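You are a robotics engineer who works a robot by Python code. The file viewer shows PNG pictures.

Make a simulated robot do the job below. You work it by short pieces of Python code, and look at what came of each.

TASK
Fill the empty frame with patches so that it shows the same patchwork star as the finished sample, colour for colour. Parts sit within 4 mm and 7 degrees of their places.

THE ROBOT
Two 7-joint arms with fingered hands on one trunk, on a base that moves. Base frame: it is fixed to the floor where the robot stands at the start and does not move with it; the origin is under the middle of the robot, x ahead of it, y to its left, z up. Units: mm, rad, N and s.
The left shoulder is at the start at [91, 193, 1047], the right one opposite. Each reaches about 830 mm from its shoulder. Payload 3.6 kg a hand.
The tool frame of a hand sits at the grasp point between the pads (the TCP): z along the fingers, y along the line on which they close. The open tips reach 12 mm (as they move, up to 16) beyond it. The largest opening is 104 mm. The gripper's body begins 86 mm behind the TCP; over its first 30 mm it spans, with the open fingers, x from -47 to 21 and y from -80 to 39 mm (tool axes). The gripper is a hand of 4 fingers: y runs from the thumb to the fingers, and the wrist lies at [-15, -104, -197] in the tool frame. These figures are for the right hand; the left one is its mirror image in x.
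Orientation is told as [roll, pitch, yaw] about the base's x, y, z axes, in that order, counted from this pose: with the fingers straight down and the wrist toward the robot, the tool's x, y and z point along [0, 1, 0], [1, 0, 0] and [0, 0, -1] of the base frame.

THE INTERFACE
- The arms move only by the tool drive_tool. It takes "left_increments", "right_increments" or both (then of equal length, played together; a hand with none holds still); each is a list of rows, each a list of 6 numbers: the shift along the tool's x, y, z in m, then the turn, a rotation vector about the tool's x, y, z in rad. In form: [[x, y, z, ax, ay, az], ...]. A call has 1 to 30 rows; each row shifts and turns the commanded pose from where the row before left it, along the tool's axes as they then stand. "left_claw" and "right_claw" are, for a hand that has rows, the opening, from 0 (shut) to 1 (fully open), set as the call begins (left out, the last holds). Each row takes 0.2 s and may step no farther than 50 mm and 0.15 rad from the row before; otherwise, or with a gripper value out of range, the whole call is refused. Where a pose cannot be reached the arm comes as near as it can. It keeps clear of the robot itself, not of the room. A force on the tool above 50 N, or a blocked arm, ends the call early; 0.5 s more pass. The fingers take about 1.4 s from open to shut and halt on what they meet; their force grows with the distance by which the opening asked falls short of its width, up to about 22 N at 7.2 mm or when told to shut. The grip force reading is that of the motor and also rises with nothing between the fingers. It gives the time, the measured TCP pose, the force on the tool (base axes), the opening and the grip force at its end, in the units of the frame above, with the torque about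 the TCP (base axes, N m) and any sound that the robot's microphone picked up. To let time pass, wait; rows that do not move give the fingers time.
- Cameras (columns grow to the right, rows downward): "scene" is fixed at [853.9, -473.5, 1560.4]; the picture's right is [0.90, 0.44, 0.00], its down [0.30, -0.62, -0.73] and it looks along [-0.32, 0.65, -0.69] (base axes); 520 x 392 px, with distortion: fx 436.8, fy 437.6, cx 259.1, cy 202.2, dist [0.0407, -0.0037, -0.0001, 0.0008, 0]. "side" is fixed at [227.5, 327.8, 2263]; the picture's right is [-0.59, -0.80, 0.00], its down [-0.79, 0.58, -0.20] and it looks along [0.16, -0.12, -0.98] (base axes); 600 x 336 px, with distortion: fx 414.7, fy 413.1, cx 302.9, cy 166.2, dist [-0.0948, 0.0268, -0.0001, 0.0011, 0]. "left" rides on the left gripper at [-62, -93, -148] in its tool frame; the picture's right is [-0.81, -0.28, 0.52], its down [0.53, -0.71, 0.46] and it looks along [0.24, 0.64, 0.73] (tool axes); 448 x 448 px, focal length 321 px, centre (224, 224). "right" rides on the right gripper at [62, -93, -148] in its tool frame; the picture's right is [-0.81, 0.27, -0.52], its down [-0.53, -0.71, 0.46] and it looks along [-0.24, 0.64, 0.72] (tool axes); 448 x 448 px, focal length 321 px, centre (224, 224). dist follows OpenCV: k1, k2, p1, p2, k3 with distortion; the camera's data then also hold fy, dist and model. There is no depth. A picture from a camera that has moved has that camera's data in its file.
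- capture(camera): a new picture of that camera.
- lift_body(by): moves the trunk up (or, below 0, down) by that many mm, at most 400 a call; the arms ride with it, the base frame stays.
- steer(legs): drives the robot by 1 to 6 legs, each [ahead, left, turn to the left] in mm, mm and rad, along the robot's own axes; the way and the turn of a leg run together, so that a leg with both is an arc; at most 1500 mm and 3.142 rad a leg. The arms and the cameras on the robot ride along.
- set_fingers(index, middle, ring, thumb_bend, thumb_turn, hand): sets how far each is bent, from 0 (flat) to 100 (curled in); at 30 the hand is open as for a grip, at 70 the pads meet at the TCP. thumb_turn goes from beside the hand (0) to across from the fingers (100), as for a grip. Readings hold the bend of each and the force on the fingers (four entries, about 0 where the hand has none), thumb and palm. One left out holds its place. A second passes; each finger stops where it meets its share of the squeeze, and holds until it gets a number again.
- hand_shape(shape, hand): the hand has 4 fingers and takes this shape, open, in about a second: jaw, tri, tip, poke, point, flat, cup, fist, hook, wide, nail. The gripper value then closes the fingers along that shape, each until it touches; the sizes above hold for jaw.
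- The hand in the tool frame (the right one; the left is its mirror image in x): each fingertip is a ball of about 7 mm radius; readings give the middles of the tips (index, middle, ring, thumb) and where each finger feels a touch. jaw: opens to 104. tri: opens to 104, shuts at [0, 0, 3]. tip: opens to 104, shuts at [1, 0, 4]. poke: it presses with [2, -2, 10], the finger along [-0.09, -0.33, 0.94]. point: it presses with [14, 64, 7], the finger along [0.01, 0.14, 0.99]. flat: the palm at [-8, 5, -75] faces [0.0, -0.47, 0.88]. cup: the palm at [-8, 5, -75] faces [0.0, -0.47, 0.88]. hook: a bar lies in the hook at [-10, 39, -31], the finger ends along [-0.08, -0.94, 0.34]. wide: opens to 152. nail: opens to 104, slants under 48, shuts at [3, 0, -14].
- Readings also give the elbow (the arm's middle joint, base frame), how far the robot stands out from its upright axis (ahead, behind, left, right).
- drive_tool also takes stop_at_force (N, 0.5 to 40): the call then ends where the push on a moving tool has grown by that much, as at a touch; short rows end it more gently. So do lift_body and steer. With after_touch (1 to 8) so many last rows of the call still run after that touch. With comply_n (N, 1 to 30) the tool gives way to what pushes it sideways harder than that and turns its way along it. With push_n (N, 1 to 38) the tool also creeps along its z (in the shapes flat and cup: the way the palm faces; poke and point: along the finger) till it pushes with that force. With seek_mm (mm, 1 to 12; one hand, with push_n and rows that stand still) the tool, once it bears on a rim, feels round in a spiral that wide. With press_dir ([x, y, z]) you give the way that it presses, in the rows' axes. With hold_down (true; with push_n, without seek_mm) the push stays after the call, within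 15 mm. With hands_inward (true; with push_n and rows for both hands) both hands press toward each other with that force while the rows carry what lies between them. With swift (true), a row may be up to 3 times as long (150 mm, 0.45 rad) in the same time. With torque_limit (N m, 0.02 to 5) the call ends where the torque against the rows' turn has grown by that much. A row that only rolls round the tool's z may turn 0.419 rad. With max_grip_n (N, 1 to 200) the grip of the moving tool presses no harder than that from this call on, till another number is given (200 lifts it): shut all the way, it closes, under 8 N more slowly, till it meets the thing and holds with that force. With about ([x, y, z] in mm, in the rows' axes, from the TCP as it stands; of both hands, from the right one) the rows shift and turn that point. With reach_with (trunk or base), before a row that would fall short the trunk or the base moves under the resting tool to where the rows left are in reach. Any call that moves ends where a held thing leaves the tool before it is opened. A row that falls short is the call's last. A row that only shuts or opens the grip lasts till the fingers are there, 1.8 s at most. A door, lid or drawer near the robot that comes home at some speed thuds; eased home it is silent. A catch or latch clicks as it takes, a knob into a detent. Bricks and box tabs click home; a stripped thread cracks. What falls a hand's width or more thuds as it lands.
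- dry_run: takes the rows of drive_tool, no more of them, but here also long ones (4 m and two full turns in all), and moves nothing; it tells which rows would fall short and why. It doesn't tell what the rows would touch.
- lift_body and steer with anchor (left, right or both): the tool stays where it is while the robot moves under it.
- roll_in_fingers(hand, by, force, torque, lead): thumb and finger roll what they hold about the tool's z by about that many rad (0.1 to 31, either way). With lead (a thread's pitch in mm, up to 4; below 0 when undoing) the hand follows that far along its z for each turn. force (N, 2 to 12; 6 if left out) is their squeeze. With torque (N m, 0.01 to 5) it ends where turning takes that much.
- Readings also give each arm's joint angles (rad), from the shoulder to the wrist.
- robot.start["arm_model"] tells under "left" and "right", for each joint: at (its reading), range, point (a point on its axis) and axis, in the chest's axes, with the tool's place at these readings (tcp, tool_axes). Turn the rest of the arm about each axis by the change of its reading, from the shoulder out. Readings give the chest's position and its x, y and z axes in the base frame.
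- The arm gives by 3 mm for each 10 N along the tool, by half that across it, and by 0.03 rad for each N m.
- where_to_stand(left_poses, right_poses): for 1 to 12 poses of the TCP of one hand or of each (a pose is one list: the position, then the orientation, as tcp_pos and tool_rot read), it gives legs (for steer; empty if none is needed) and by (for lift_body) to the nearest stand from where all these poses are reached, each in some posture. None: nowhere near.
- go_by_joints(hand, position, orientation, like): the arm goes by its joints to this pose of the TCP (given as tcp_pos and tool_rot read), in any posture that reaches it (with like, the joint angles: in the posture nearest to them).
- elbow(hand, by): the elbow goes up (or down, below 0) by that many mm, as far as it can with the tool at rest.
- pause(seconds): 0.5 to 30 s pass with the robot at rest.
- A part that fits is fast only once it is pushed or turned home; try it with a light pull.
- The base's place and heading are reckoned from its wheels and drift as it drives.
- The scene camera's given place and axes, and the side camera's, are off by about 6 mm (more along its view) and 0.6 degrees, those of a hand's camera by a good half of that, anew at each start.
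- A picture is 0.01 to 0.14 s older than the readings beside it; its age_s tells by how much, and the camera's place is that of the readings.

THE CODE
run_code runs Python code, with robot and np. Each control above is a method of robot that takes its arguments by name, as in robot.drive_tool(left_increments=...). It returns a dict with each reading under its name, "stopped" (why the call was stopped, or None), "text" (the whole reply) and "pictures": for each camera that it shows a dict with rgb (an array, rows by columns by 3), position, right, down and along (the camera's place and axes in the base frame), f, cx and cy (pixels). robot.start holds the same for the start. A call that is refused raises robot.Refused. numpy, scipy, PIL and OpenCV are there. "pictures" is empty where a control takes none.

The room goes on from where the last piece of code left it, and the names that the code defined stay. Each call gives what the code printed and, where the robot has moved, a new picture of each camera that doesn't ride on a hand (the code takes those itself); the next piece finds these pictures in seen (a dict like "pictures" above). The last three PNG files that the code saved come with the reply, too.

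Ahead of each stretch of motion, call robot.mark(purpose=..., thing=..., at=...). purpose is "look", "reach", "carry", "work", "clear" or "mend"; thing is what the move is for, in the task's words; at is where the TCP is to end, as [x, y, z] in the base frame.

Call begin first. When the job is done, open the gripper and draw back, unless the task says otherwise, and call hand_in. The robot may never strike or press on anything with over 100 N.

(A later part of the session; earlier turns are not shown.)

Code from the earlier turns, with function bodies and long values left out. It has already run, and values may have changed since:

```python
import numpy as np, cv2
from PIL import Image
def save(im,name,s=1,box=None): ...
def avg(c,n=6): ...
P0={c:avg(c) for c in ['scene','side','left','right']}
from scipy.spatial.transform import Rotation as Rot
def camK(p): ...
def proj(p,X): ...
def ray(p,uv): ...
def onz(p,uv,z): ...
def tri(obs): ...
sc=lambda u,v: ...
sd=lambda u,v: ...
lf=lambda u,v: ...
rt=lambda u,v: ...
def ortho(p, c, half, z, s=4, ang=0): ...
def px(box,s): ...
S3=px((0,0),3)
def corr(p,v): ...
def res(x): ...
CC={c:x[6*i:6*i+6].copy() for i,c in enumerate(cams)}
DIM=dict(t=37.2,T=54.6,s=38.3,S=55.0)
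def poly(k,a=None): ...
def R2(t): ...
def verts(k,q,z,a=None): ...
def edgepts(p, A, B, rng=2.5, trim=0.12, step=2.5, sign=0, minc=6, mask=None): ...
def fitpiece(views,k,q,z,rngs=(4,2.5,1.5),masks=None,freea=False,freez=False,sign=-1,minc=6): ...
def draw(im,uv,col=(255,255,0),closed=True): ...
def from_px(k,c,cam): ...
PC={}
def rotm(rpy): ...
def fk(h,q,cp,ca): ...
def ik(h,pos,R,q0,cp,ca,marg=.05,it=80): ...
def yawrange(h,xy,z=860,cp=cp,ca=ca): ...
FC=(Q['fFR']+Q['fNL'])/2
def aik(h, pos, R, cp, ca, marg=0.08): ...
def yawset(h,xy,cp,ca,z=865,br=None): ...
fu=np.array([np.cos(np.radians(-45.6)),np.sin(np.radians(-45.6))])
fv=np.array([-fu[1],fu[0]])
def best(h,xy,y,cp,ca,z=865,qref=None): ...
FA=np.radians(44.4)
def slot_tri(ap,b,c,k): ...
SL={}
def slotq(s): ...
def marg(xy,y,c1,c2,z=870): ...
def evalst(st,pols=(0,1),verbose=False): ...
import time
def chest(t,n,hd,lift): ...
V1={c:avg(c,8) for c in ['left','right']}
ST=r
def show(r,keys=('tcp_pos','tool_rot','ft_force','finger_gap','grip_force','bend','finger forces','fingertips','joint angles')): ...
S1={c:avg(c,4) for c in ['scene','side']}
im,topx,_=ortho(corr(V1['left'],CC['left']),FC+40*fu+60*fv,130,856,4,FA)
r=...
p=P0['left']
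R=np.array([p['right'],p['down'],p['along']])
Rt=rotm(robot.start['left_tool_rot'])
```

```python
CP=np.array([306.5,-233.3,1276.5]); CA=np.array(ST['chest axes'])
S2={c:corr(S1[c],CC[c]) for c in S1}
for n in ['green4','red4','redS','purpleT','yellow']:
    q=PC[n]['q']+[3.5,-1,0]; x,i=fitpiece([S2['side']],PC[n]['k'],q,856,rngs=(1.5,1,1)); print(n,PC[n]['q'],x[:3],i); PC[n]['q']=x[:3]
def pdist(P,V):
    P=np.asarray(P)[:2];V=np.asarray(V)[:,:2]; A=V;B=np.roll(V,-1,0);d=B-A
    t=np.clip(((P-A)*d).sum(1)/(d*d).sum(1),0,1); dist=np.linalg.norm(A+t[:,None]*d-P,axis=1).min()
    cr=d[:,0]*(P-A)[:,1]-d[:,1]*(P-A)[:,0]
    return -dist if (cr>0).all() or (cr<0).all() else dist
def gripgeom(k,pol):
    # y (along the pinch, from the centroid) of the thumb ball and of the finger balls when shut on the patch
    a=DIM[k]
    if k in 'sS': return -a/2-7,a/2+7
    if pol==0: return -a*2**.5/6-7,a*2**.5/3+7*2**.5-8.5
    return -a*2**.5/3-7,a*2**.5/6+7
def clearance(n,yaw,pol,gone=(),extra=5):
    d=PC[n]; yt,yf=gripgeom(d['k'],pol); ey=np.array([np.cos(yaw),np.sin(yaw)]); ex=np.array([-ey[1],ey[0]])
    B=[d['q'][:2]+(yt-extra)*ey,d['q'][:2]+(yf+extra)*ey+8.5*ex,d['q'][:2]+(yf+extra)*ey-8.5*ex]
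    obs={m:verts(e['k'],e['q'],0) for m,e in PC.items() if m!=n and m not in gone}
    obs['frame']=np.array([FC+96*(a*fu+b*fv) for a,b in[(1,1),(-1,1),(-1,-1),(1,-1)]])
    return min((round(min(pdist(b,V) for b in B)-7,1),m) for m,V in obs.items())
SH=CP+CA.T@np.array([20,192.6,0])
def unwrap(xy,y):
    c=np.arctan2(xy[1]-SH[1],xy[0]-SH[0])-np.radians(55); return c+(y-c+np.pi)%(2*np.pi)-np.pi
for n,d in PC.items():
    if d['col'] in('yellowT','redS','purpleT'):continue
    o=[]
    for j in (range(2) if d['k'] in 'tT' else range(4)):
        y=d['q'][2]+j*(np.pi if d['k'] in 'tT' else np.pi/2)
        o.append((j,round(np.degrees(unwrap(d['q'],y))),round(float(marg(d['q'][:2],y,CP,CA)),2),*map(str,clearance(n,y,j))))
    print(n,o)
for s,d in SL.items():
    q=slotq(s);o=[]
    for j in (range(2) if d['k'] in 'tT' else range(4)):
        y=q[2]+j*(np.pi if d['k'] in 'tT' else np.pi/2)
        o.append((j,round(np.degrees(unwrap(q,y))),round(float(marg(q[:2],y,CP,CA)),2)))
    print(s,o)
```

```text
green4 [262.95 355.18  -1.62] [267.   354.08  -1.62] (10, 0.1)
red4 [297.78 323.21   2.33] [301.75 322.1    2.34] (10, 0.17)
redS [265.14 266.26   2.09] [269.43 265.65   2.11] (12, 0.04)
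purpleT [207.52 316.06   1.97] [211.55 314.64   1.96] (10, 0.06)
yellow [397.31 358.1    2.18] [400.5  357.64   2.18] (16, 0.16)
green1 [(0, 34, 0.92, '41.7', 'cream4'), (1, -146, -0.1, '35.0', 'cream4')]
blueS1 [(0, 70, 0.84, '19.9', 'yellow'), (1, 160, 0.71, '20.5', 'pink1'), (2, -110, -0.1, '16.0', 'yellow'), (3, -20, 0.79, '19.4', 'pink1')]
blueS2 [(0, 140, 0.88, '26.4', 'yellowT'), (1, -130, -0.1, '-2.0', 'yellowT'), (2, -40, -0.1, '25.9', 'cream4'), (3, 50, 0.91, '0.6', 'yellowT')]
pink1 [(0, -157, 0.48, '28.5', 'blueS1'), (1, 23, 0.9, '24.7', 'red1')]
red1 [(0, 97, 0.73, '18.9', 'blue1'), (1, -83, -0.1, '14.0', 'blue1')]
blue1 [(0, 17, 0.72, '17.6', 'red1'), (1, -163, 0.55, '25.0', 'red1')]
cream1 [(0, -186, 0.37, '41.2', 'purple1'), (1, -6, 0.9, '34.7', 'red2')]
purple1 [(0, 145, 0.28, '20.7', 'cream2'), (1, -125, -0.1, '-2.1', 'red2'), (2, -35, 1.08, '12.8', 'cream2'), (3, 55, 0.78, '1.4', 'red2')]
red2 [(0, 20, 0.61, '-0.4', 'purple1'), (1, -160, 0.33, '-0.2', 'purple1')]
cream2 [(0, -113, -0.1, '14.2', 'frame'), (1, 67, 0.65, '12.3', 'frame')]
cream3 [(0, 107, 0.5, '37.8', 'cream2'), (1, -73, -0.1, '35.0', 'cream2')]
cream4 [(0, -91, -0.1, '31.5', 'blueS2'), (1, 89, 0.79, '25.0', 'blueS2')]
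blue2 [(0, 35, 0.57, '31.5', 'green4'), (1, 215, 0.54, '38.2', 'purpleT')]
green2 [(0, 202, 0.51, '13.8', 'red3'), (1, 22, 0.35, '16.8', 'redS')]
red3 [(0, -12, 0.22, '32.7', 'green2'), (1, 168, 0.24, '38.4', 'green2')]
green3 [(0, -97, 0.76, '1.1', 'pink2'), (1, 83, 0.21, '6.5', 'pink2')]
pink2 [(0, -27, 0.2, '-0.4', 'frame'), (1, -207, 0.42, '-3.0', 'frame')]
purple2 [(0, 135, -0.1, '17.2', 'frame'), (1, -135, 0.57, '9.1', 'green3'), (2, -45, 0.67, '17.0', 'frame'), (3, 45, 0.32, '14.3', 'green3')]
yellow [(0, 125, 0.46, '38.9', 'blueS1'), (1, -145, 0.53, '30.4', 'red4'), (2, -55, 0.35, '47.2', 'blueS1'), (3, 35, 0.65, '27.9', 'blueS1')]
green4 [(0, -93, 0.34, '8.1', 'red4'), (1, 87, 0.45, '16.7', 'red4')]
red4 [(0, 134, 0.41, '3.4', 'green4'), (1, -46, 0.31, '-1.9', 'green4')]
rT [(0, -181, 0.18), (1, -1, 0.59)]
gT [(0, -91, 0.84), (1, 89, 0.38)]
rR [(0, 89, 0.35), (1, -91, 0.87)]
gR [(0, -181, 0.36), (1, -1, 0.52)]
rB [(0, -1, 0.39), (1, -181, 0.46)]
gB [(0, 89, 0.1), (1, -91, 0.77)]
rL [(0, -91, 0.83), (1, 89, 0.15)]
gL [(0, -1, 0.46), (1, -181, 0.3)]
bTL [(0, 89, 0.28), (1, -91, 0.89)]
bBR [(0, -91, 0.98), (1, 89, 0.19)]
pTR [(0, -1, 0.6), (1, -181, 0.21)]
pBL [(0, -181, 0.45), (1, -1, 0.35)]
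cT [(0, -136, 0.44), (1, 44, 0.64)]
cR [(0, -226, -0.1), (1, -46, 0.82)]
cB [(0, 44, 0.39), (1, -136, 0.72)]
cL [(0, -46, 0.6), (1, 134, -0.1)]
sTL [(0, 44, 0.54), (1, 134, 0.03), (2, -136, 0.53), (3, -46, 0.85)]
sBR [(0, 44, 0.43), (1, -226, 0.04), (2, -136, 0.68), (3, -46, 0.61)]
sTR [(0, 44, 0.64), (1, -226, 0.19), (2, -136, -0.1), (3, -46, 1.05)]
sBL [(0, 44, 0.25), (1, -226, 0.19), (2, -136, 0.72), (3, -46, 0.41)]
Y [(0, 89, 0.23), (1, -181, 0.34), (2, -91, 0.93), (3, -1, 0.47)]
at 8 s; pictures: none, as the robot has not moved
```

```python
CMD=dict(p=np.array([800.2,3.6,1067.5]),R=rotm([-0.001,0.001,0.1225]),yaw=0.1225)
LOG=[]
def rows_of(poses):
    rows=[];p,R=CMD['p'],CMD['R']
    for p2,Rn in poses:
        rows.append([*(R.T@(p2-p)/1000),*Rot.from_matrix(R.T@Rn).as_rotvec()]); p,R=p2,Rn
    return [[float(v) for v in r] for r in rows]
def ease(n,ramp):
    v=np.minimum(1,np.minimum(np.arange(1,n+1),np.arange(n,0,-1))/(ramp+1)); return np.cumsum(v)/v.sum()
def path(p1,yaw1,tilt=(0,0),ztop=None,pre=0,post=0,vmax=46,wmax=.14,nmin=2):
    # tilt: turn about the tool's own x and y
    p0,yaw0=CMD['p'],CMD['yaw']; p1=np.array(p1,float)
    t0=Rot.from_matrix(rotm([0,0,yaw0]).T@CMD['R']).as_rotvec(); t1=np.array([*tilt,0.])
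    for n in range(nmin,31):
        m=n-pre-post
        if m<1: continue
        s=np.r_[np.zeros(pre),ease(m,min(2,m//2)),np.ones(post)]
        P=p0+(p1-p0)*s[:,None]
        if ztop is not None:
            k=np.arange(1,n+1); sm=lambda x:(lambda y:y*y*(3-2*y))(np.clip(x,0,1))
            up=p0[2]+(ztop-p0[2])*sm(k/4) if p0[2]<ztop else p0[2]+(ztop-p0[2])*s
            P[:,2]=up+(p1[2]-ztop)*(1-sm((n-k)/4))
            if n<6: continue
        poses=[(P[i],rotm([0,0,yaw0+(yaw1-yaw0)*s[i]])@Rot.from_rotvec(t0+(t1-t0)*s[i]).as_matrix()) for i in range(n)]
        r=np.array(rows_of(poses))
        if np.linalg.norm(r[:,:3],axis=1).max()<=vmax/1000 and np.linalg.norm(r[:,3:],axis=1).max()<=wmax: return poses
    raise ValueError('too long')
def drive(poses,yaw,claw=None,**kw):
    global ST
    if claw is not None: kw['left_claw']=float(claw)
    r=robot.drive_tool(left_increments=rows_of(poses),**kw); ST=r
    CMD['p'],CMD['R']=poses[-1][0].copy(),poses[-1][1].copy(); CMD['yaw']=yaw
    if r['stopped']: print('STOPPED',r['stopped'])
    dp=np.array(r['left_tcp_pos'])-CMD['p']; dr=Rot.from_matrix(rotm(r['left_tool_rot'])@CMD['R'].T).as_rotvec()
    LOG.append(dict(r={k:v for k,v in r.items() if k!='pictures'},p=CMD['p'].copy(),R=CMD['R'].copy()))
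    print('t',r['time'],'cmd',CMD['p'],'off',dp,'mrad',np.round(dr*1000),'F',r['left_ft_force'],'gap',r['left_finger_gap'],'grip',r['left_grip_force'])
    return r
def dry(poses):
    r=robot.dry_run(left_increments=rows_of(poses)); return r['text']
def fing(): print(ST['left_fingertips'],ST['left_finger forces'],ST['left_joint angles'],[ (k,v) for k,v in ST.items() if 'touch' in k or 'sound' in k or 'heard' in k])
y=PC['purple2']['q'][2]-np.pi
ps=path([*(PC['purple2']['q'][:2]+[1,3]),900],y)
print(len(ps),dry(ps))
```

```text
9 every row is in reach
left fingertips at the last pose, as now bent (base frame): [[655.0, 84.0, 896.0], [668.0, 95.0, 895.0], [632.0, 153.0, 951.0], [578.0, 171.0, 897.0]]
at 8 s; pictures: scene, side
```

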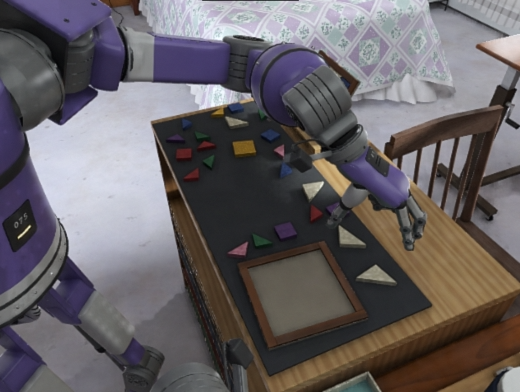

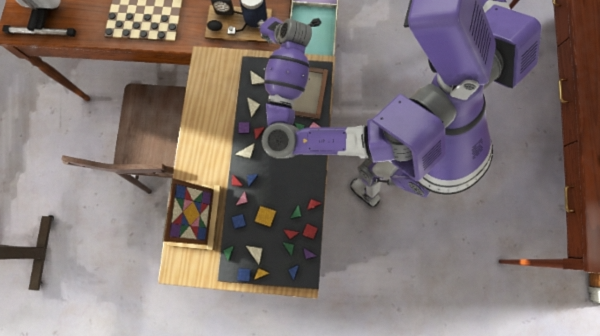

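```python
robot.mark(purpose='reach',thing='purple square patch',at=[619,130,865])
r=drive(ps,y,claw=0.48); fing()
VIEWS=[]
def snap(n=6,tag=''):
    p=avg('left',n); p['st']={k:v for k,v in ST.items() if k!='pictures'}; p['cmd']=(CMD['p'].copy(),CMD['R'].copy()); p['tag']=tag; VIEWS.append(p); return p
p=snap(tag='hover purple2'); save(p['rgb'],'a.png',3)
```

```text
t 10.1 cmd [619.07 130.46 900.  ] off [ 1.53  1.24 -1.3 ] mrad [ 4.  2. -0.] F [-0.7, 0.4, 0.1] gap 49.0 grip 0.0
[[-9.1, 32.1, 4.8], [8.7, 32.1, 3.5], [24.9, -7.4, -55.2], [0.1, -32.7, 2.1]] [0.1, 0.1, 0.0, 0.0, 0.0, 0.0] [0.88, 1.475, -1.122, 1.885, 1.815, -0.567, -0.806] []
at 10 s; pictures: scene, side, a.png
```

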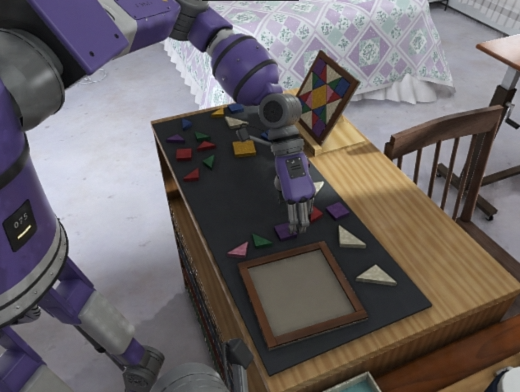

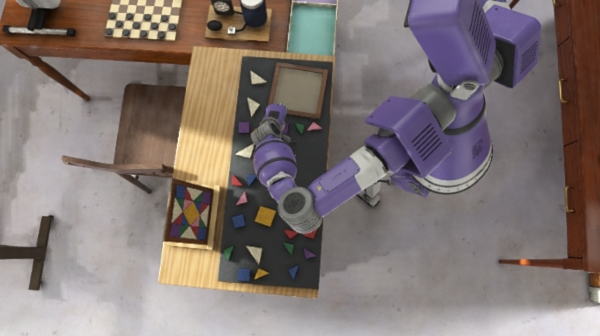

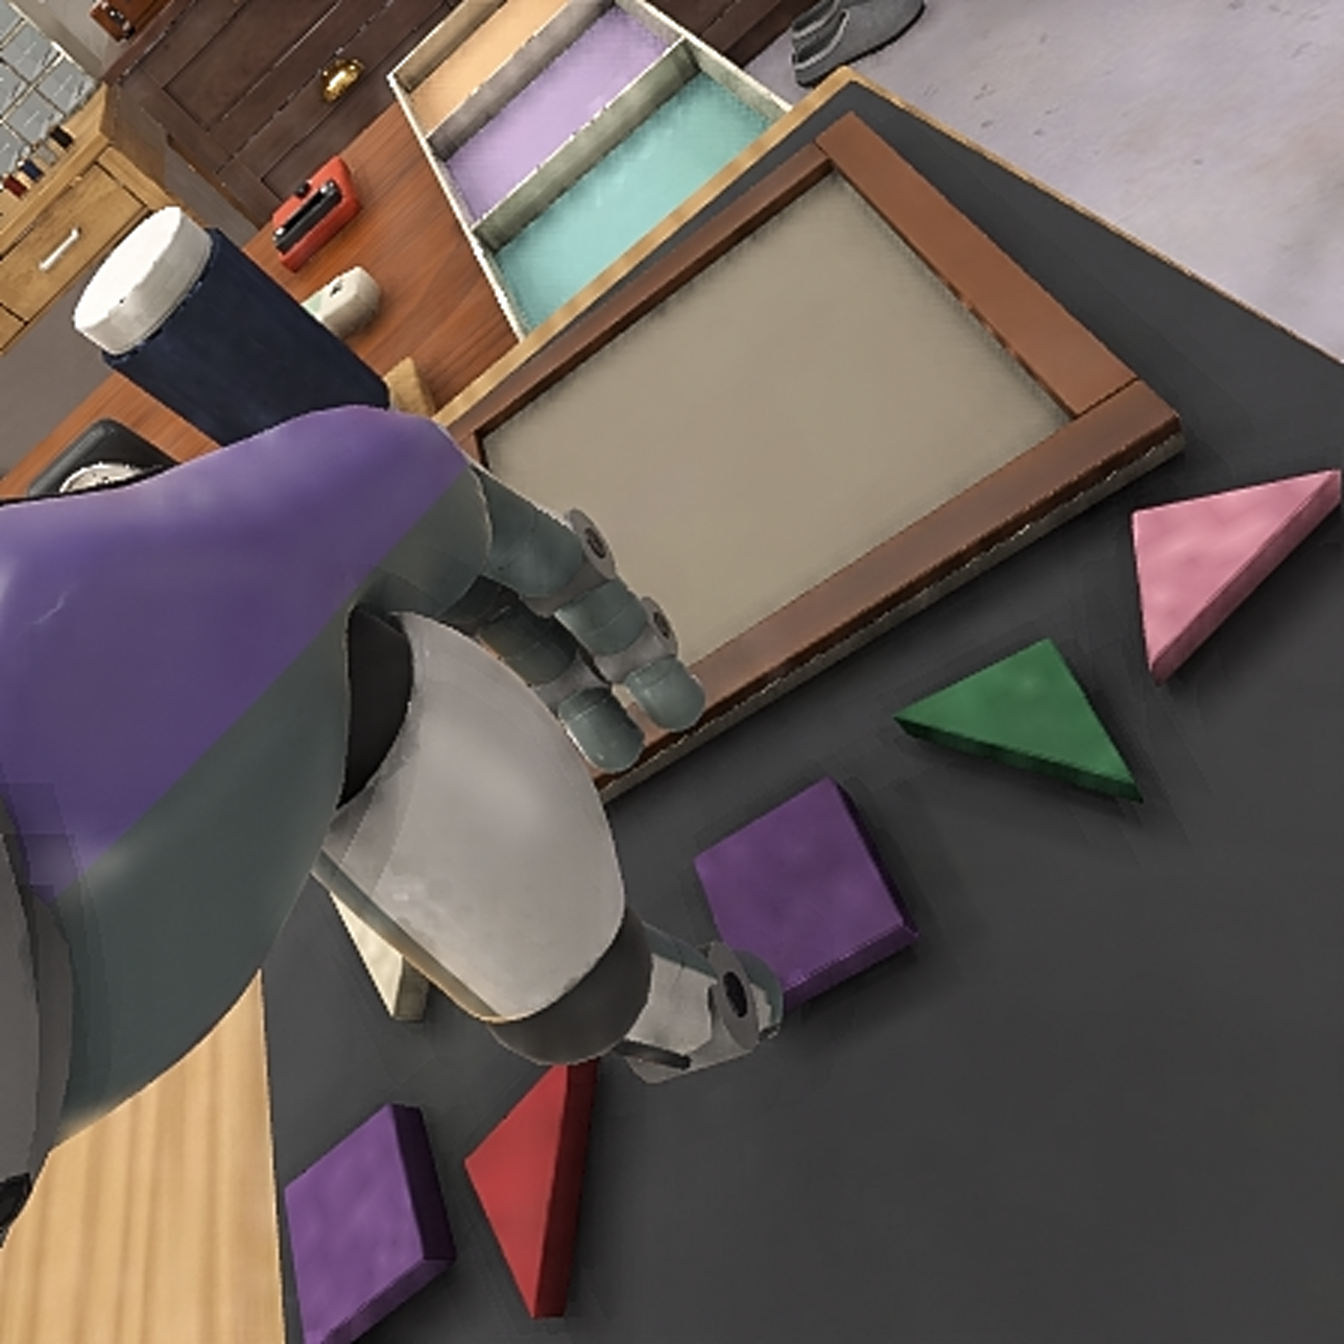

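```python
from scipy.sparse import lil_matrix
HE_p=np.array([-62.3,-93.3,-147.5]); _R=np.array([[-0.8095,-0.2755,0.5185],[0.5337,-0.7138,0.4537],[0.245,0.644,0.7248]]); U_,_,V_=np.linalg.svd(_R); HE_R=U_@V_
def toolpose_from_cam(p):
    K,d,R,c=camK(p); Rt=R.T@HE_R; return c-Rt@HE_p,Rt
def meanpose(L,w=None):
    return np.average([l[0] for l in L],0,w),Rot.from_matrix(np.array([l[1] for l in L])).mean(w).as_matrix()
def fused(p):
    st=p['st']; return meanpose([toolpose_from_cam(p),(np.array(st['left_tcp_pos']),rotm(st['left_tool_rot']))])
def camat(p,tp,tR,he):
    q=dict(p); R=HE_R@tR.T; q['position']=tp+tR@HE_p; q['right'],q['down'],q['along']=R
    return corr(q,he)
def handmask(p,grow=0):
    m=np.zeros((448,448),np.uint8)
    cv2.fillPoly(m,[(np.array([(0,490),(100,480),(230,435),(350,395),(435,410),(480,455),(500,520),(495,580),(460,625),(525,675),(600,765),(635,880),(660,950),(650,1015),(605,1068),(540,1078),(485,1040),(405,990),(315,890),(275,965),(205,1055),(60,1152),(45,1195),(0,1260)])/3).astype(np.int32)],1)
    cam=camat(p,np.zeros(3),np.eye(3),np.zeros(6)); T=np.array(p['st']['left_fingertips']); U=proj(cam,T)
    it=lambda u:tuple(np.round(u).astype(int).tolist())
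    for u,b in ((U[0],(165,175)),(U[1],(160,205))):
        cv2.line(m,it(u),b,1,30); cv2.line(m,it(u*.75+np.array(b)*.25+[5,-6]),(b[0]+10,b[1]-5),1,26)
    cv2.line(m,it(U[3]),(180,310),1,36); cv2.line(m,it(U[3]+[-4,-4]),it(U[3]+[-28,8]),1,40)
    if grow: m=cv2.dilate(m,np.ones((2*grow+1,)*2,np.uint8))
    return m.astype(bool)
def sq(fr,w,z):
    R=R2(fr[2]-np.pi/2); V=np.array([[1,1],[-1,1],[-1,-1],[1,-1]])*w@R.T+fr[:2]; return np.c_[V,np.full(4,z)]
def facing(V,c):
    d=np.roll(V,-1,0)-V; n=np.c_[d[:,1],-d[:,0]]; n/=np.linalg.norm(n,axis=1)[:,None]
    v=c-(V+d/2); return (n*v[:,:2]).sum(1)/np.linalg.norm(v,axis=1)
X=dict(he=CC['left'].copy(),scene=CC['scene'].copy(),side=CC['side'].copy(),fr=np.r_[FC+[1,3],FA],fw=np.array([80.4,96.]),z=np.array([846.,856.,852.,856.]),dim=np.array([37.2,54.6,38.3,55.]))
for n,d in PC.items(): X['p_'+n]=d['q']+[1,3,0]
def model(X,key):
    if key[0]=='top': return verts(PC[key[1]]['k'],X['p_'+key[1]],X['z'][1],X['dim']['tTsS'.index(PC[key[1]]['k'])])
    if key[0]=='bot': return verts(PC[key[1]]['k'],X['p_'+key[1]],X['z'][0],X['dim']['tTsS'.index(PC[key[1]]['k'])])
    if key[0]=='in': return sq(X['fr'],X['fw'][0],X['z'][3])
    if key[0]=='out': return sq(X['fr'],X['fw'][1],X['z'][3])
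    if key[0]=='floor': return sq(X['fr'],X['fw'][0],X['z'][2])
def overlay(p,X,keys,s=3,mask=None):
    im=cv2.resize(p['rgb'],None,fx=s,fy=s,interpolation=cv2.INTER_CUBIC)
    for k in keys:
        V=model(X,k); K,d,R,c=camK(p)
        if ((V-c)@R[2]).min()>40: draw(im,(proj(p,V)+.5)*s-.5,(255,255,0) if k[0] in('top','in','out') else (0,255,255))
    if mask is not None:
        cs,_=cv2.findContours(cv2.resize(mask.astype(np.uint8),None,fx=s,fy=s,interpolation=0),cv2.RETR_LIST,cv2.CHAIN_APPROX_NONE); cv2.drawContours(im,cs,-1,(255,0,0),1)
    return im
p=VIEWS[0]; print(toolpose_from_cam(p)[0],p['st']['left_tcp_pos'])
cam=camat(p,*fused(p),X['he'])
Image.fromarray(overlay(cam,X,[('top',n) for n in PC]+[('in',),('out',)],mask=handmask(p))).save('a.png')
```

```text
[621.15 131.56 898.7 ] [620.6, 131.7, 898.7]
at 10 s; pictures: a.png
```

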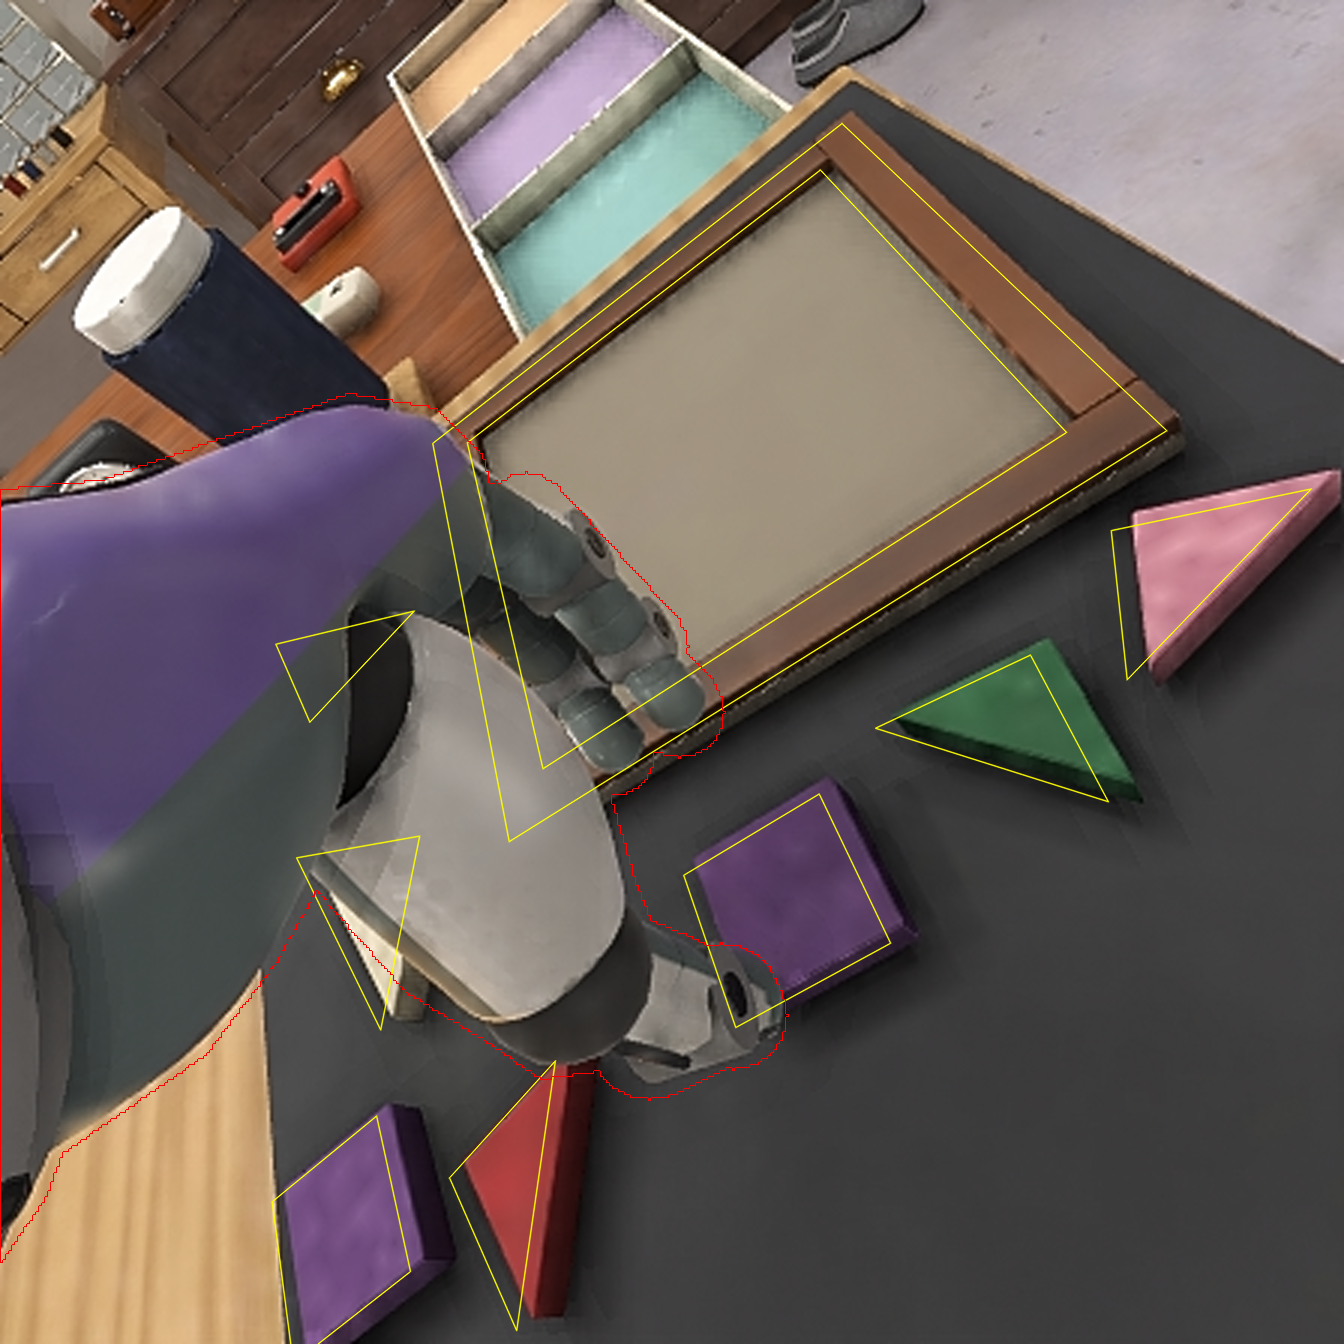

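```python
PRI={}
def setp(k,v,mu=None,sg=None):
    X[k]=np.array(v,float); PRI[k]=(X[k].copy() if mu is None else np.broadcast_to(np.array(mu,float),X[k].shape).copy(),np.broadcast_to(np.array(sg,float),X[k].shape).copy())
setp('he',X['he'],0,[2,2,3,.004,.004,.004]); setp('heR',CC['right'],0,[2,2,3,.004,.004,.004])
for c in('scene','side'): setp(c,X[c],0,[6,6,9,.008,.008,.008])
setp('odo',[0,0,0],0,[5,5,.01]); setp('fr',X['fr'],None,[20,20,.1]); setp('fw',X['fw'],None,3); setp('z',X['z'],None,8); setp('dim',X['dim'],None,2)
for n in PC: setp('p_'+n,X['p_'+n],None,[10,10,.2])
BV=[]
def odo(p,o):
    R=Rot.from_rotvec([0,0,o[2]]).as_matrix(); q=dict(p); c=np.array([500,100,0.])
    q['position']=R@(np.array(p['position'])-c)+c+[o[0],o[1],0]
    for k in('right','down','along'): q[k]=R@np.array(p[k])
    return q
def addview(p,kind,keys,old=False,mask=None,sg=(.5,.0015)):
    i=len(BV); v=dict(p=p,kind=kind,keys=keys,old=old,mask=mask,obs=[],pts=[],dk='v%d'%i)
    if kind in('left','right'): setp(v['dk'],np.zeros(6),0,[sg[0]]*3+[sg[1]]*3)
    if kind=='left': v['pose']=fused(p)
    p['f32']=p['rgb'].astype(np.float32); BV.append(v); return v
def vpose(v,X):
    d=X[v['dk']]; return v['pose'][0]+d[:3],Rot.from_rotvec(d[3:]).as_matrix()@v['pose'][1]
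def vcam(v,X):
    if v['kind']=='left': q=camat(v['p'],*vpose(v,X),X['he'])
    elif v['kind']=='right': q=corr(corr(v['p'],X[v['dk']]),X['heR'])
    else: q=corr(v['p'],X[v['kind']])
    return odo(q,X['odo']) if v['old'] else q
def vdeps(v):
    d={'left':['he',v['dk']],'right':['heR',v['dk']]}.get(v['kind'],[v['kind']])+(['odo'] if v['old'] else [])
    return d+['fr','fw','z','dim']+sorted({'p_'+k[1] for k in v['keys'] if len(k)>1})
def observe(v,X,rng):
    cam=vcam(v,X); K,d,R,c=camK(cam); v['obs']=[]; hand=v['kind'] in('left','right')
    for key in v['keys']:
        V=model(X,key)
        if ((V-c)@R[2]).min()<40: continue
        f=facing(V,c)
        for e in range(len(V)):
            A,B=V[e],V[(e+1)%len(V)]; mid=(A+B)/2
            a,b=proj(cam,np.array([A,B])); t=(b-a)/np.linalg.norm(b-a); nn=np.array([-t[1],t[0]])
            wall=abs((proj(cam,mid-[0,0,1])-proj(cam,mid))@nn)   # px per mm of wall
            sign=0; r=rng; lim=2.5 if hand else 2.2
            if key[0]=='bot':
                if f[e]<0 or wall*10<5 or not hand: continue
                r=min(rng,wall*10/2.5)
            if key[0]=='top':
                if f[e]>0:
                    if .5<wall*10<lim: continue
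                    sign=-1; r=min(rng,max(1,wall*10/2))
            if key[0]=='out':
                if f[e]>0 and wall*4>.3:
                    if wall*4<lim: continue
                    sign=-1; r=min(rng,wall*4/2)
                else: sign=-1
            if key[0]=='in':
                if f[e]<0 and wall*4>.3:
                    if wall*4<lim: continue
                    sign=1; r=min(rng,wall*4/2)
                else: sign=-1
            if key[0]=='floor':
                if f[e]>0 or wall*4<lim: continue
                sign=-1; r=min(rng,wall*4/2)
            E=edgepts(cam,A,B,r,sign=sign,minc=5,mask=v['mask'],step=2.5 if len(key)>1 else 7,trim=.12 if len(key)>1 else .04)
            if E: v['obs'].append((key,e,np.array([o[0] for o in E]),np.array([o[1] for o in E]),E[0][2]))
def vres(v,X):
    cam=vcam(v,X); M={}; P=[];U=[];N=[]
    for key,e,t,u,n in v['obs']:
        if key not in M: M[key]=model(X,key)
        V=M[key]; P.append(V[e]+(V[(e+1)%len(V)]-V[e])*t[:,None]); U.append(u); N.append(np.tile(n,(len(t),1)))
    for key,i,u in v['pts']:
        for n in np.eye(2): P.append(model(X,key)[i][None]); U.append(np.array(u)[None]); N.append(n[None]*3)
    if not P: return np.zeros(0)
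    return ((proj(cam,np.vstack(P))-np.vstack(U))*np.vstack(N)).sum(1)
def solve(views,free,iters=4,sp=.5,c=.6):
    off={};n=0
    for k in free: off[k]=n; n+=len(X[k])
    for it in range(iters):
        H=np.zeros((n,n));g=np.zeros(n)
        for k in free:
            mu,sg=PRI[k]; i=np.arange(len(mu))+off[k]; H[i,i]+=1/sg**2; g[i]+=(X[k]-mu)/sg**2
        for v in views:
            r=vres(v,X)
            if not len(r): continue
            J=[];I=[]
            for k in vdeps(v):
                if k in off:
                    for j in range(len(X[k])):
                        h=1e-4; X[k][j]+=h; J.append((vres(v,X)-r)/h); X[k][j]-=h; I.append(off[k]+j)
            J=np.array(J).T; w=1/(1+(r/c)**2)/sp**2
            H[np.ix_(I,I)]+=J.T@(J*w[:,None]); g[I]+=J.T@(w*r)
        d=-np.linalg.solve(H,g)
        for k in free: X[k]+=d[off[k]:off[k]+len(X[k])]
    sd=np.sqrt(np.diag(np.linalg.inv(H))); return {k:sd[off[k]:off[k]+len(X[k])] for k in free}
FK=[('in',),('out',),('floor',)]
tb=lambda L:[(a,n) for n in L for a in('top','bot')]
tp_=lambda L:[('top',n) for n in L]
P0['left']['st']={k:v for k,v in robot.start.items() if k!='pictures'}; V1['left']['st']=dict(left_tcp_pos=[800.5,2.9,1068.1],left_tool_rot=[-.002,.001,.124],left_fingertips=robot.start['left_fingertips'])
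vs=addview(S1['scene'],'scene',FK+tp_([n for n in PC if n not in('purple1','blue1','red1','pink1','cream1','red2','cream2')]),old=True)
vs0=addview(P0['scene'],'scene',FK+tp_([n for n in PC if n not in('blueS2','cream4')]),old=True)
vd0=addview(P0['side'],'side',FK+tp_([n for n in PC if n not in('yellow','green4','red4','redS','purpleT','purple2','red2')]),old=True)
vd1=addview(S1['side'],'side',tp_(['yellow','green4','red4','redS','purpleT','red3','green2','blue2','cream4','blue1','red1','pink1']),old=True)
vl0=addview(P0['left'],'left',FK+tb(['cream3','cream2','purple1','purple2','red2','green3','pink2','red1','blue1']),old=True,mask=handmask(P0['left'],4))
vr0=addview(P0['right'],'right',FK+tb(['cream3']),old=True,sg=(.7,.002))
vl1=addview(V1['left'],'left',FK,mask=handmask(V1['left'],6))
vl2=addview(VIEWS[0],'left',FK+tb(['purple1','purple2','red2','green3','pink2']),mask=handmask(VIEWS[0],2))
vl2['pts']=[(('out',),3,S3(851,112)),(('out',),2,S3(1178,413)),(('in',),0,S3(478,436)),(('in',),2,S3(1075,417)),(('top','pink2'),0,S3(1132,515)),(('top','green3'),0,S3(1047,638)),(('top','red2'),0,S3(464,1162))]
for n in PC: X['p_'+n][:2]-=[1,3]
X['fr'][:2]-=[1,3]
for v in BV:
    if v['old']: observe(v,X,1.5)
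t0=time.time(); solve(BV,list(PRI),3,c=30); print(time.time()-t0)
vl2['pts']=[]
for rng in (3,2,1.2):
    for v in BV: observe(v,X,rng if not v['old'] else min(rng,1.5))
    sd=solve(BV,list(PRI),3)
np.set_printoptions(precision=3)
def report(keys=('he','scene','side','odo','fr','fw','z','dim')):
    for k in keys: print(k,X[k],'+-',sd.get(k))
report()
for v in BV: r=vres(v,X); print(v['kind'],len(r),np.round(np.median(np.abs(r)),2),X.get(v['dk']))
Image.fromarray(overlay(vcam(vl2,X),X,vl2['keys'])).save('a.png')
```

```text
2.879610538482666
he [ 0.486  0.816 -0.875  0.002 -0.001 -0.003] +- [1.171 1.079 1.442 0.002 0.002 0.002]
scene [-4.058  4.251 -1.107  0.002 -0.003 -0.01 ] +- [2.296 1.935 2.704 0.001 0.002 0.002]
side [-0.28   2.48  -1.143  0.001 -0.001  0.002] +- [4.972 4.369 3.476 0.003 0.003 0.003]
odo [-0.259 -1.498 -0.001] +- [0.955 0.906 0.002]
fr [701.841  -1.363   0.77 ] +- [0.915 0.996 0.003]
fw [80.443 95.961] +- [0.216 0.249]
z [846.025 856.8   852.048 857.157] +- [1.77  1.758 1.755 1.747]
dim [38.103 55.289 38.852 55.921] +- [0.127 0.272 0.121 0.482]
scene 244 0.08 None
scene 304 0.09 None
side 199 0.12 None
side 133 0.1 None
left 279 0.1 [ 0.001 -0.131 -0.182 -0.001  0.     0.   ]
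right 117 0.09 [-0.172 -0.205 -0.078 -0.     0.001  0.   ]
left 22 0.06 [ 0.111 -0.121  0.008 -0.    -0.     0.   ]
left 502 0.11 [ 0.073  0.295  0.155  0.001 -0.001 -0.001]
at 10 s; pictures: a.png
```

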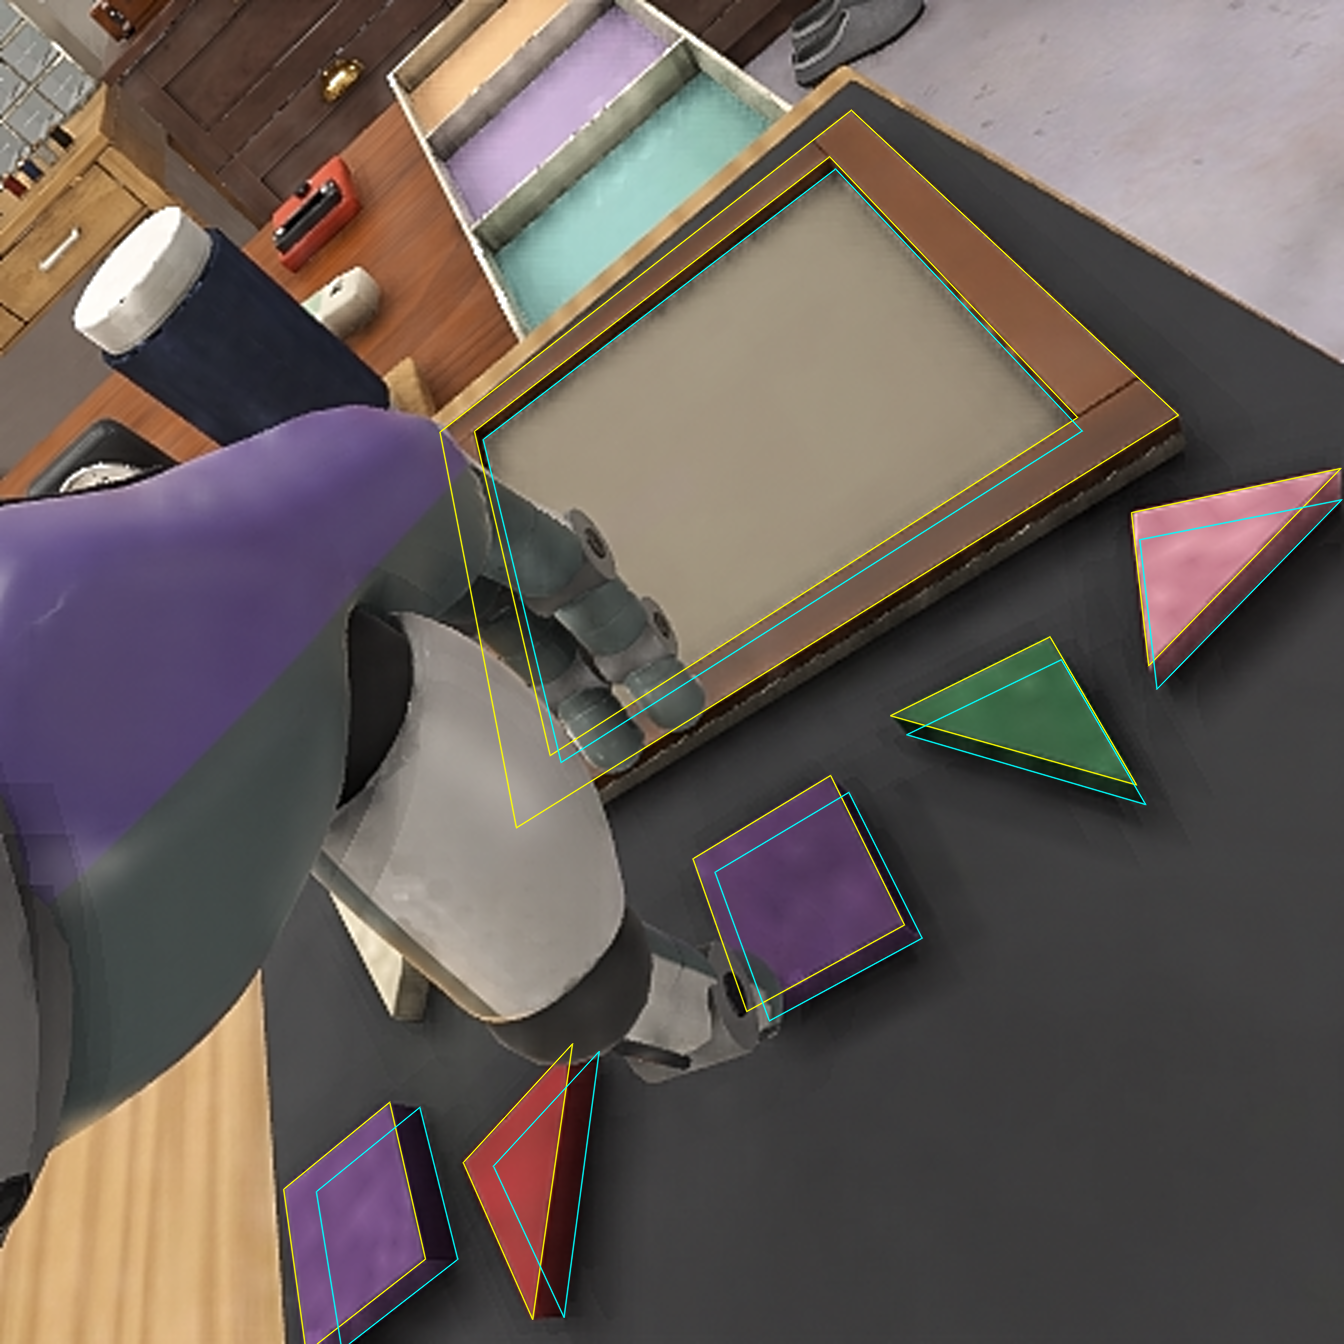

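```python
np.set_printoptions(precision=2)
q=X['p_purple2']; tp,tR=vpose(vl2,X); off=tp-CMD['p']; print(q,np.degrees(q[2]),off,Rot.from_matrix(tR@CMD['R'].T).as_rotvec()*1000)
y=q[2]-np.pi; TILT=(-0.035,0)
tgt=np.r_[q[:2],846+10.2-1.0]-off
ps=path(tgt+[0,0,8],y,TILT,nmin=4); R_=ps[-1][1]
ps+=[(tgt+[0,0,h],R_) for h in (4.5,2.5,1,0,0,0)]
r=drive(ps,y); fing(); print(r['text'][:900])
p=snap(tag='touch purple2'); save(p['rgb'],'a.png',3)
```

```text
[617.7  127.35   2.36] 135.39710885415363 [ 1.88  1.46 -1.14] [ 3.72  0.71 -2.18]
t 12.2 cmd [615.82 125.89 856.34] off [1.18 0.41 4.06] mrad [7. 9. 0.] F [-1.2, -0.9, 11.7] gap 50.2 grip 0.0
[[-9.1, 32.1, 4.8], [8.7, 32.1, 3.5], [24.9, -7.4, -55.2], [-1.1, -33.9, 3.5]] [0.1, 0.0, 0.0, 0.0, 12.1, 0.1] [0.81, 1.415, -1.145, 1.817, 1.866, -0.48, -0.916] [('left_touch', [None, None, None, [-4.9, -38.1, 11.9]])]
time: 12.2
left_tcp_pos: [617.0, 126.3, 860.4]
left_tool_rot: [-0.001, -0.024, -0.778]
left_ft_force: [-1.2, -0.9, 11.7]
left_mean force: [-1.35, -0.41, 11.55]
left_ft_torque: [0.31, 0.39, 0.01]
left_finger_gap: 50.2
left_grip_force: 0.0
left_shape: tri
left_bend: [51.0, 51.0, 95.0, 52.0, 100.0]
left_finger forces: [0.1, 0.0, 0.0, 0.0, 12.1, 0.1]
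left_fingertips: [[-9.1, 32.1, 4.8], [8.7, 32.1, 3.5], [24.9, -7.4, -55.2], [-1.1, -33.9, 3.5]]
left_touch: [-, -, -, [-4.9, -38.1, 11.9]]
left_joint angles: [0.81, 1.415, -1.145, 1.817, 1.866, -0.48, -0.916]
left_elbow: [313.5, 265.9, 1213.1]
right_tcp_pos: [849.0, -357.6, 1006.8]
right_tool_rot: [-0.001, -0.001, 0.123]
right_ft_force: [-0.5, 0.3, -0.2]
right_mean force: [-0.12, -0.24, -0.21]
right_ft_torque: [-0.01, 0.02, 0.0]
right_finger_gap: 103.6
right_grip_force: 0.1
right_shape: jaw
right_bend: [30.0, 30.0, 30.0, 30.0, 97.0]
right_finger
at 12 s; pictures: scene, side, a.png
```

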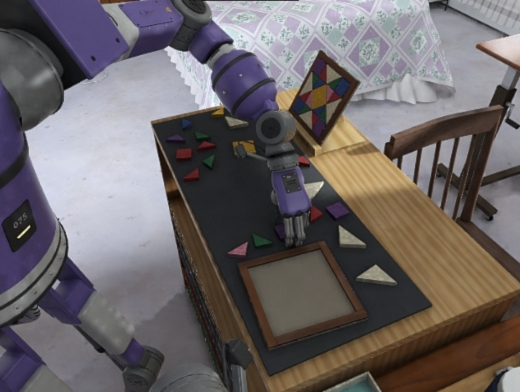

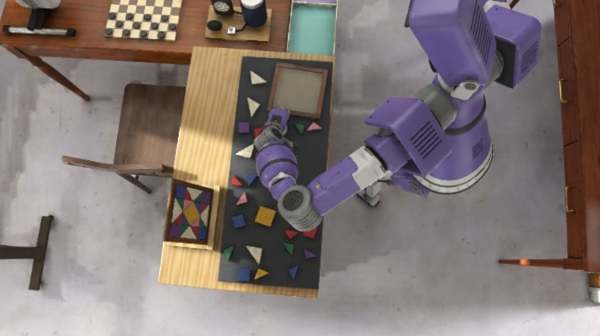

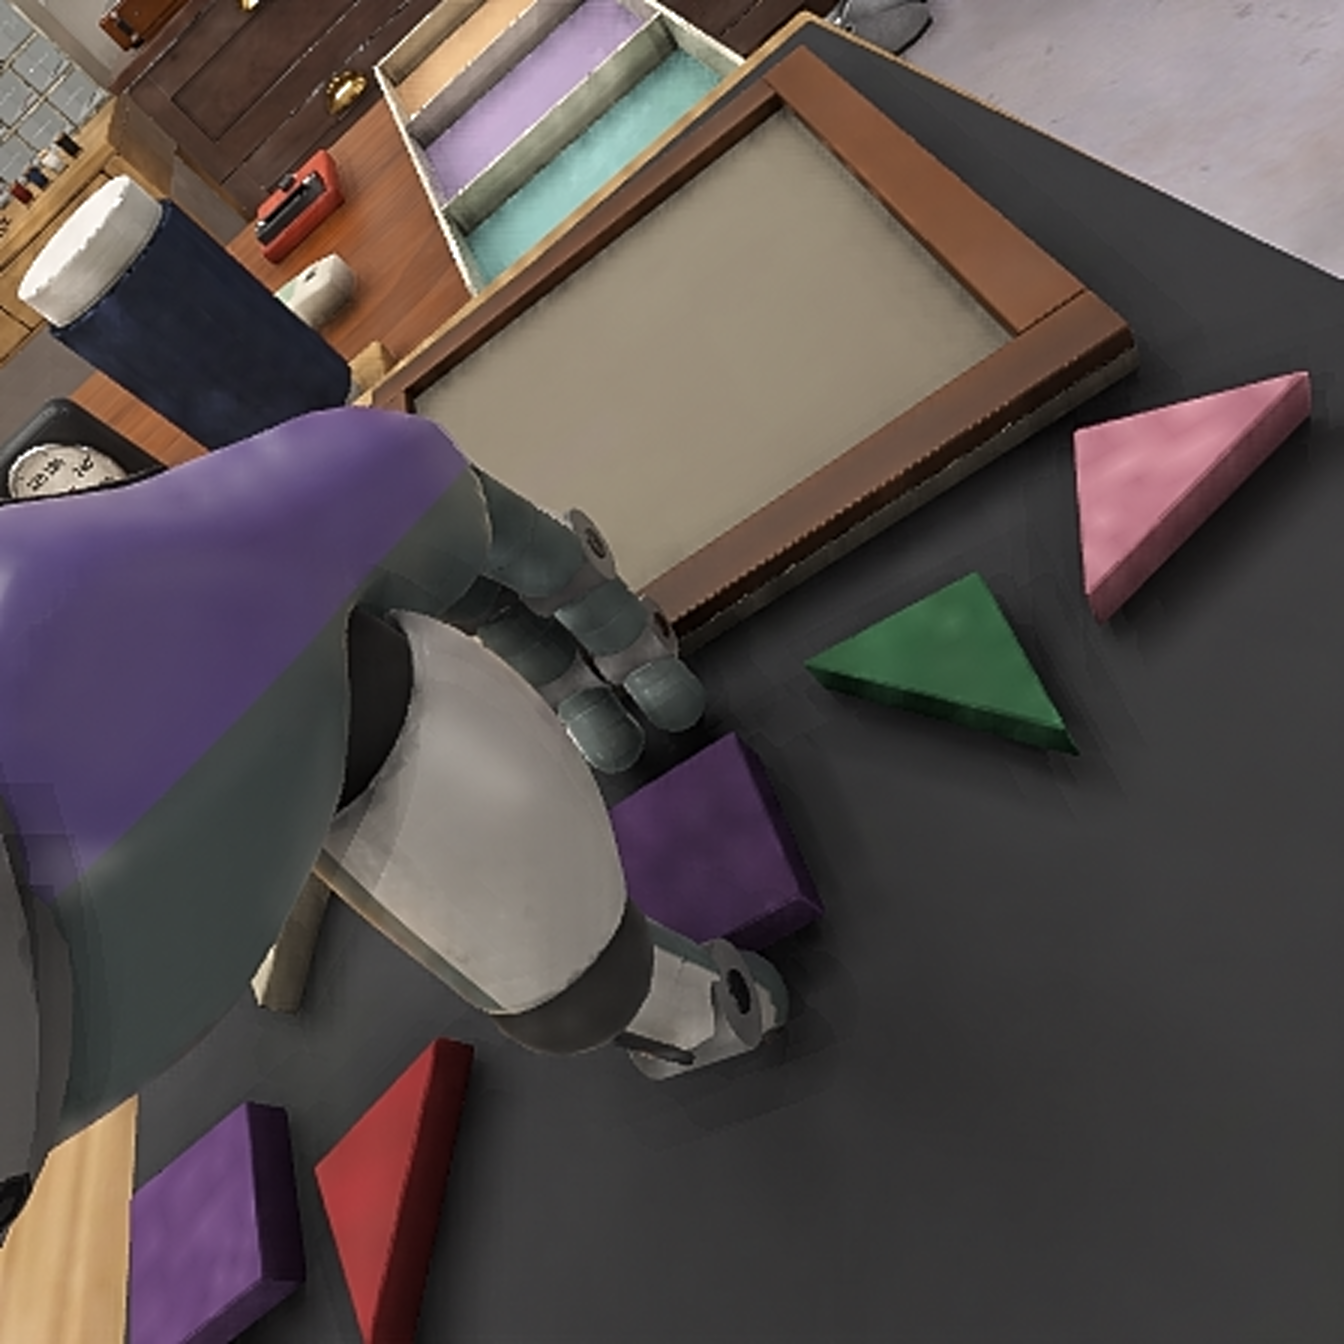

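```python
v=addview(VIEWS[1],'left',FK+tb(['purple1','purple2','red2','green3','pink2']),mask=handmask(VIEWS[1],2)); vl3=v
for rng in (3,1.5):
    observe(v,X,rng); solve([v],[v['dk']],3)
print(X[v['dk']],np.median(np.abs(vres(v,X))))
tp,tR=vpose(v,X); print(tp,tp+tR@np.array([-4.9,-38.1,11.9]),[tp+tR@np.array(f) for f in ST['left_fingertips']])
zc=(tp+tR@np.array([-4.9,-38.1,11.9]))[2]
PRI['z'][0][0]=zc; PRI['z'][1][0]=.7
for rng in (1.5,1.2):
    for w in BV: observe(w,X,rng)
    sd=solve(BV,list(PRI),3)
np.set_printoptions(precision=3);report();np.set_printoptions(precision=2)
for w in BV[4:]: print(X[w['dk']],np.median(np.abs(vres(w,X))))
cam=camat(v['p'],np.zeros(3),np.eye(3),X['he']); im=cv2.resize(v['p']['rgb'],None,fx=8,fy=8,interpolation=cv2.INTER_CUBIC)
def drawtips(im,p,s):
    cam=camat(p,np.zeros(3),np.eye(3),X['he'])
    for i in(0,1,3):
        T=np.array(p['st']['left_fingertips'][i]); d=T-cam['position']; d/=np.linalg.norm(d); a=np.cross(d,[0,0,1]);a/=np.linalg.norm(a);b=np.cross(d,a); th=np.linspace(0,6.283,40)[:,None]
        draw(im,(proj(cam,T+7*(np.cos(th)*a+np.sin(th)*b))+.5)*s-.5,(255,0,0))
drawtips(im,v['p'],8)
cv2.circle(im,tuple(((proj(cam,np.array([-4.9,-38.1,11.9]))+.5)*8).astype(int).tolist()),5,(255,255,0),-1)
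Image.fromarray(np.clip(im[190*8:380*8,150*8:300*8]*1.6,0,255).astype(np.uint8)).save('a.png')
```

```text
[-0.13  0.88  0.42  0.    0.   -0.  ] 0.1399256334022254
[617.55 126.12 861.43] [587.19 149.17 848.62] [array([634.07,  97.01, 857.42]), array([646.55, 109.7 , 858.69]), array([628.88, 150.02, 916.4 ]), array([592.71, 149.08, 857.12])]
he [-0.879  0.001 -2.86   0.002 -0.002 -0.003] +- [0.788 0.913 0.949 0.001 0.002 0.002]
scene [-4.967  2.623 -1.762  0.002 -0.004 -0.01 ] +- [2.266 1.462 2.572 0.001 0.002 0.002]
side [-0.248  2.294 -2.522  0.001 -0.002  0.002] +- [4.968 4.363 3.263 0.003 0.003 0.002]
odo [ 0.108 -1.628 -0.001] +- [0.901 0.88  0.002]
fr [701.475  -1.411   0.77 ] +- [0.854 0.926 0.002]
fw [80.402 95.871] +- [0.19  0.218]
z [848.236 859.283 854.423 859.605] +- [0.65  0.649 0.668 0.66 ]
dim [38.125 55.235 38.768 55.884] +- [0.103 0.264 0.104 0.478]
[ 0.01 -0.12 -0.34 -0.    0.    0.  ] 0.1053324923620871
[-0.09 -0.24 -0.15 -0.    0.    0.  ] 0.09124334440268625
[ 0.11 -0.11  0.01 -0.   -0.    0.  ] 0.09482761745018806
[ 0.13 -0.13  0.05  0.   -0.   -0.  ] 0.09888474013728177
[-0.05  0.43  0.36 -0.    0.   -0.  ] 0.10772125737765403
at 12 s; pictures: a.png
```

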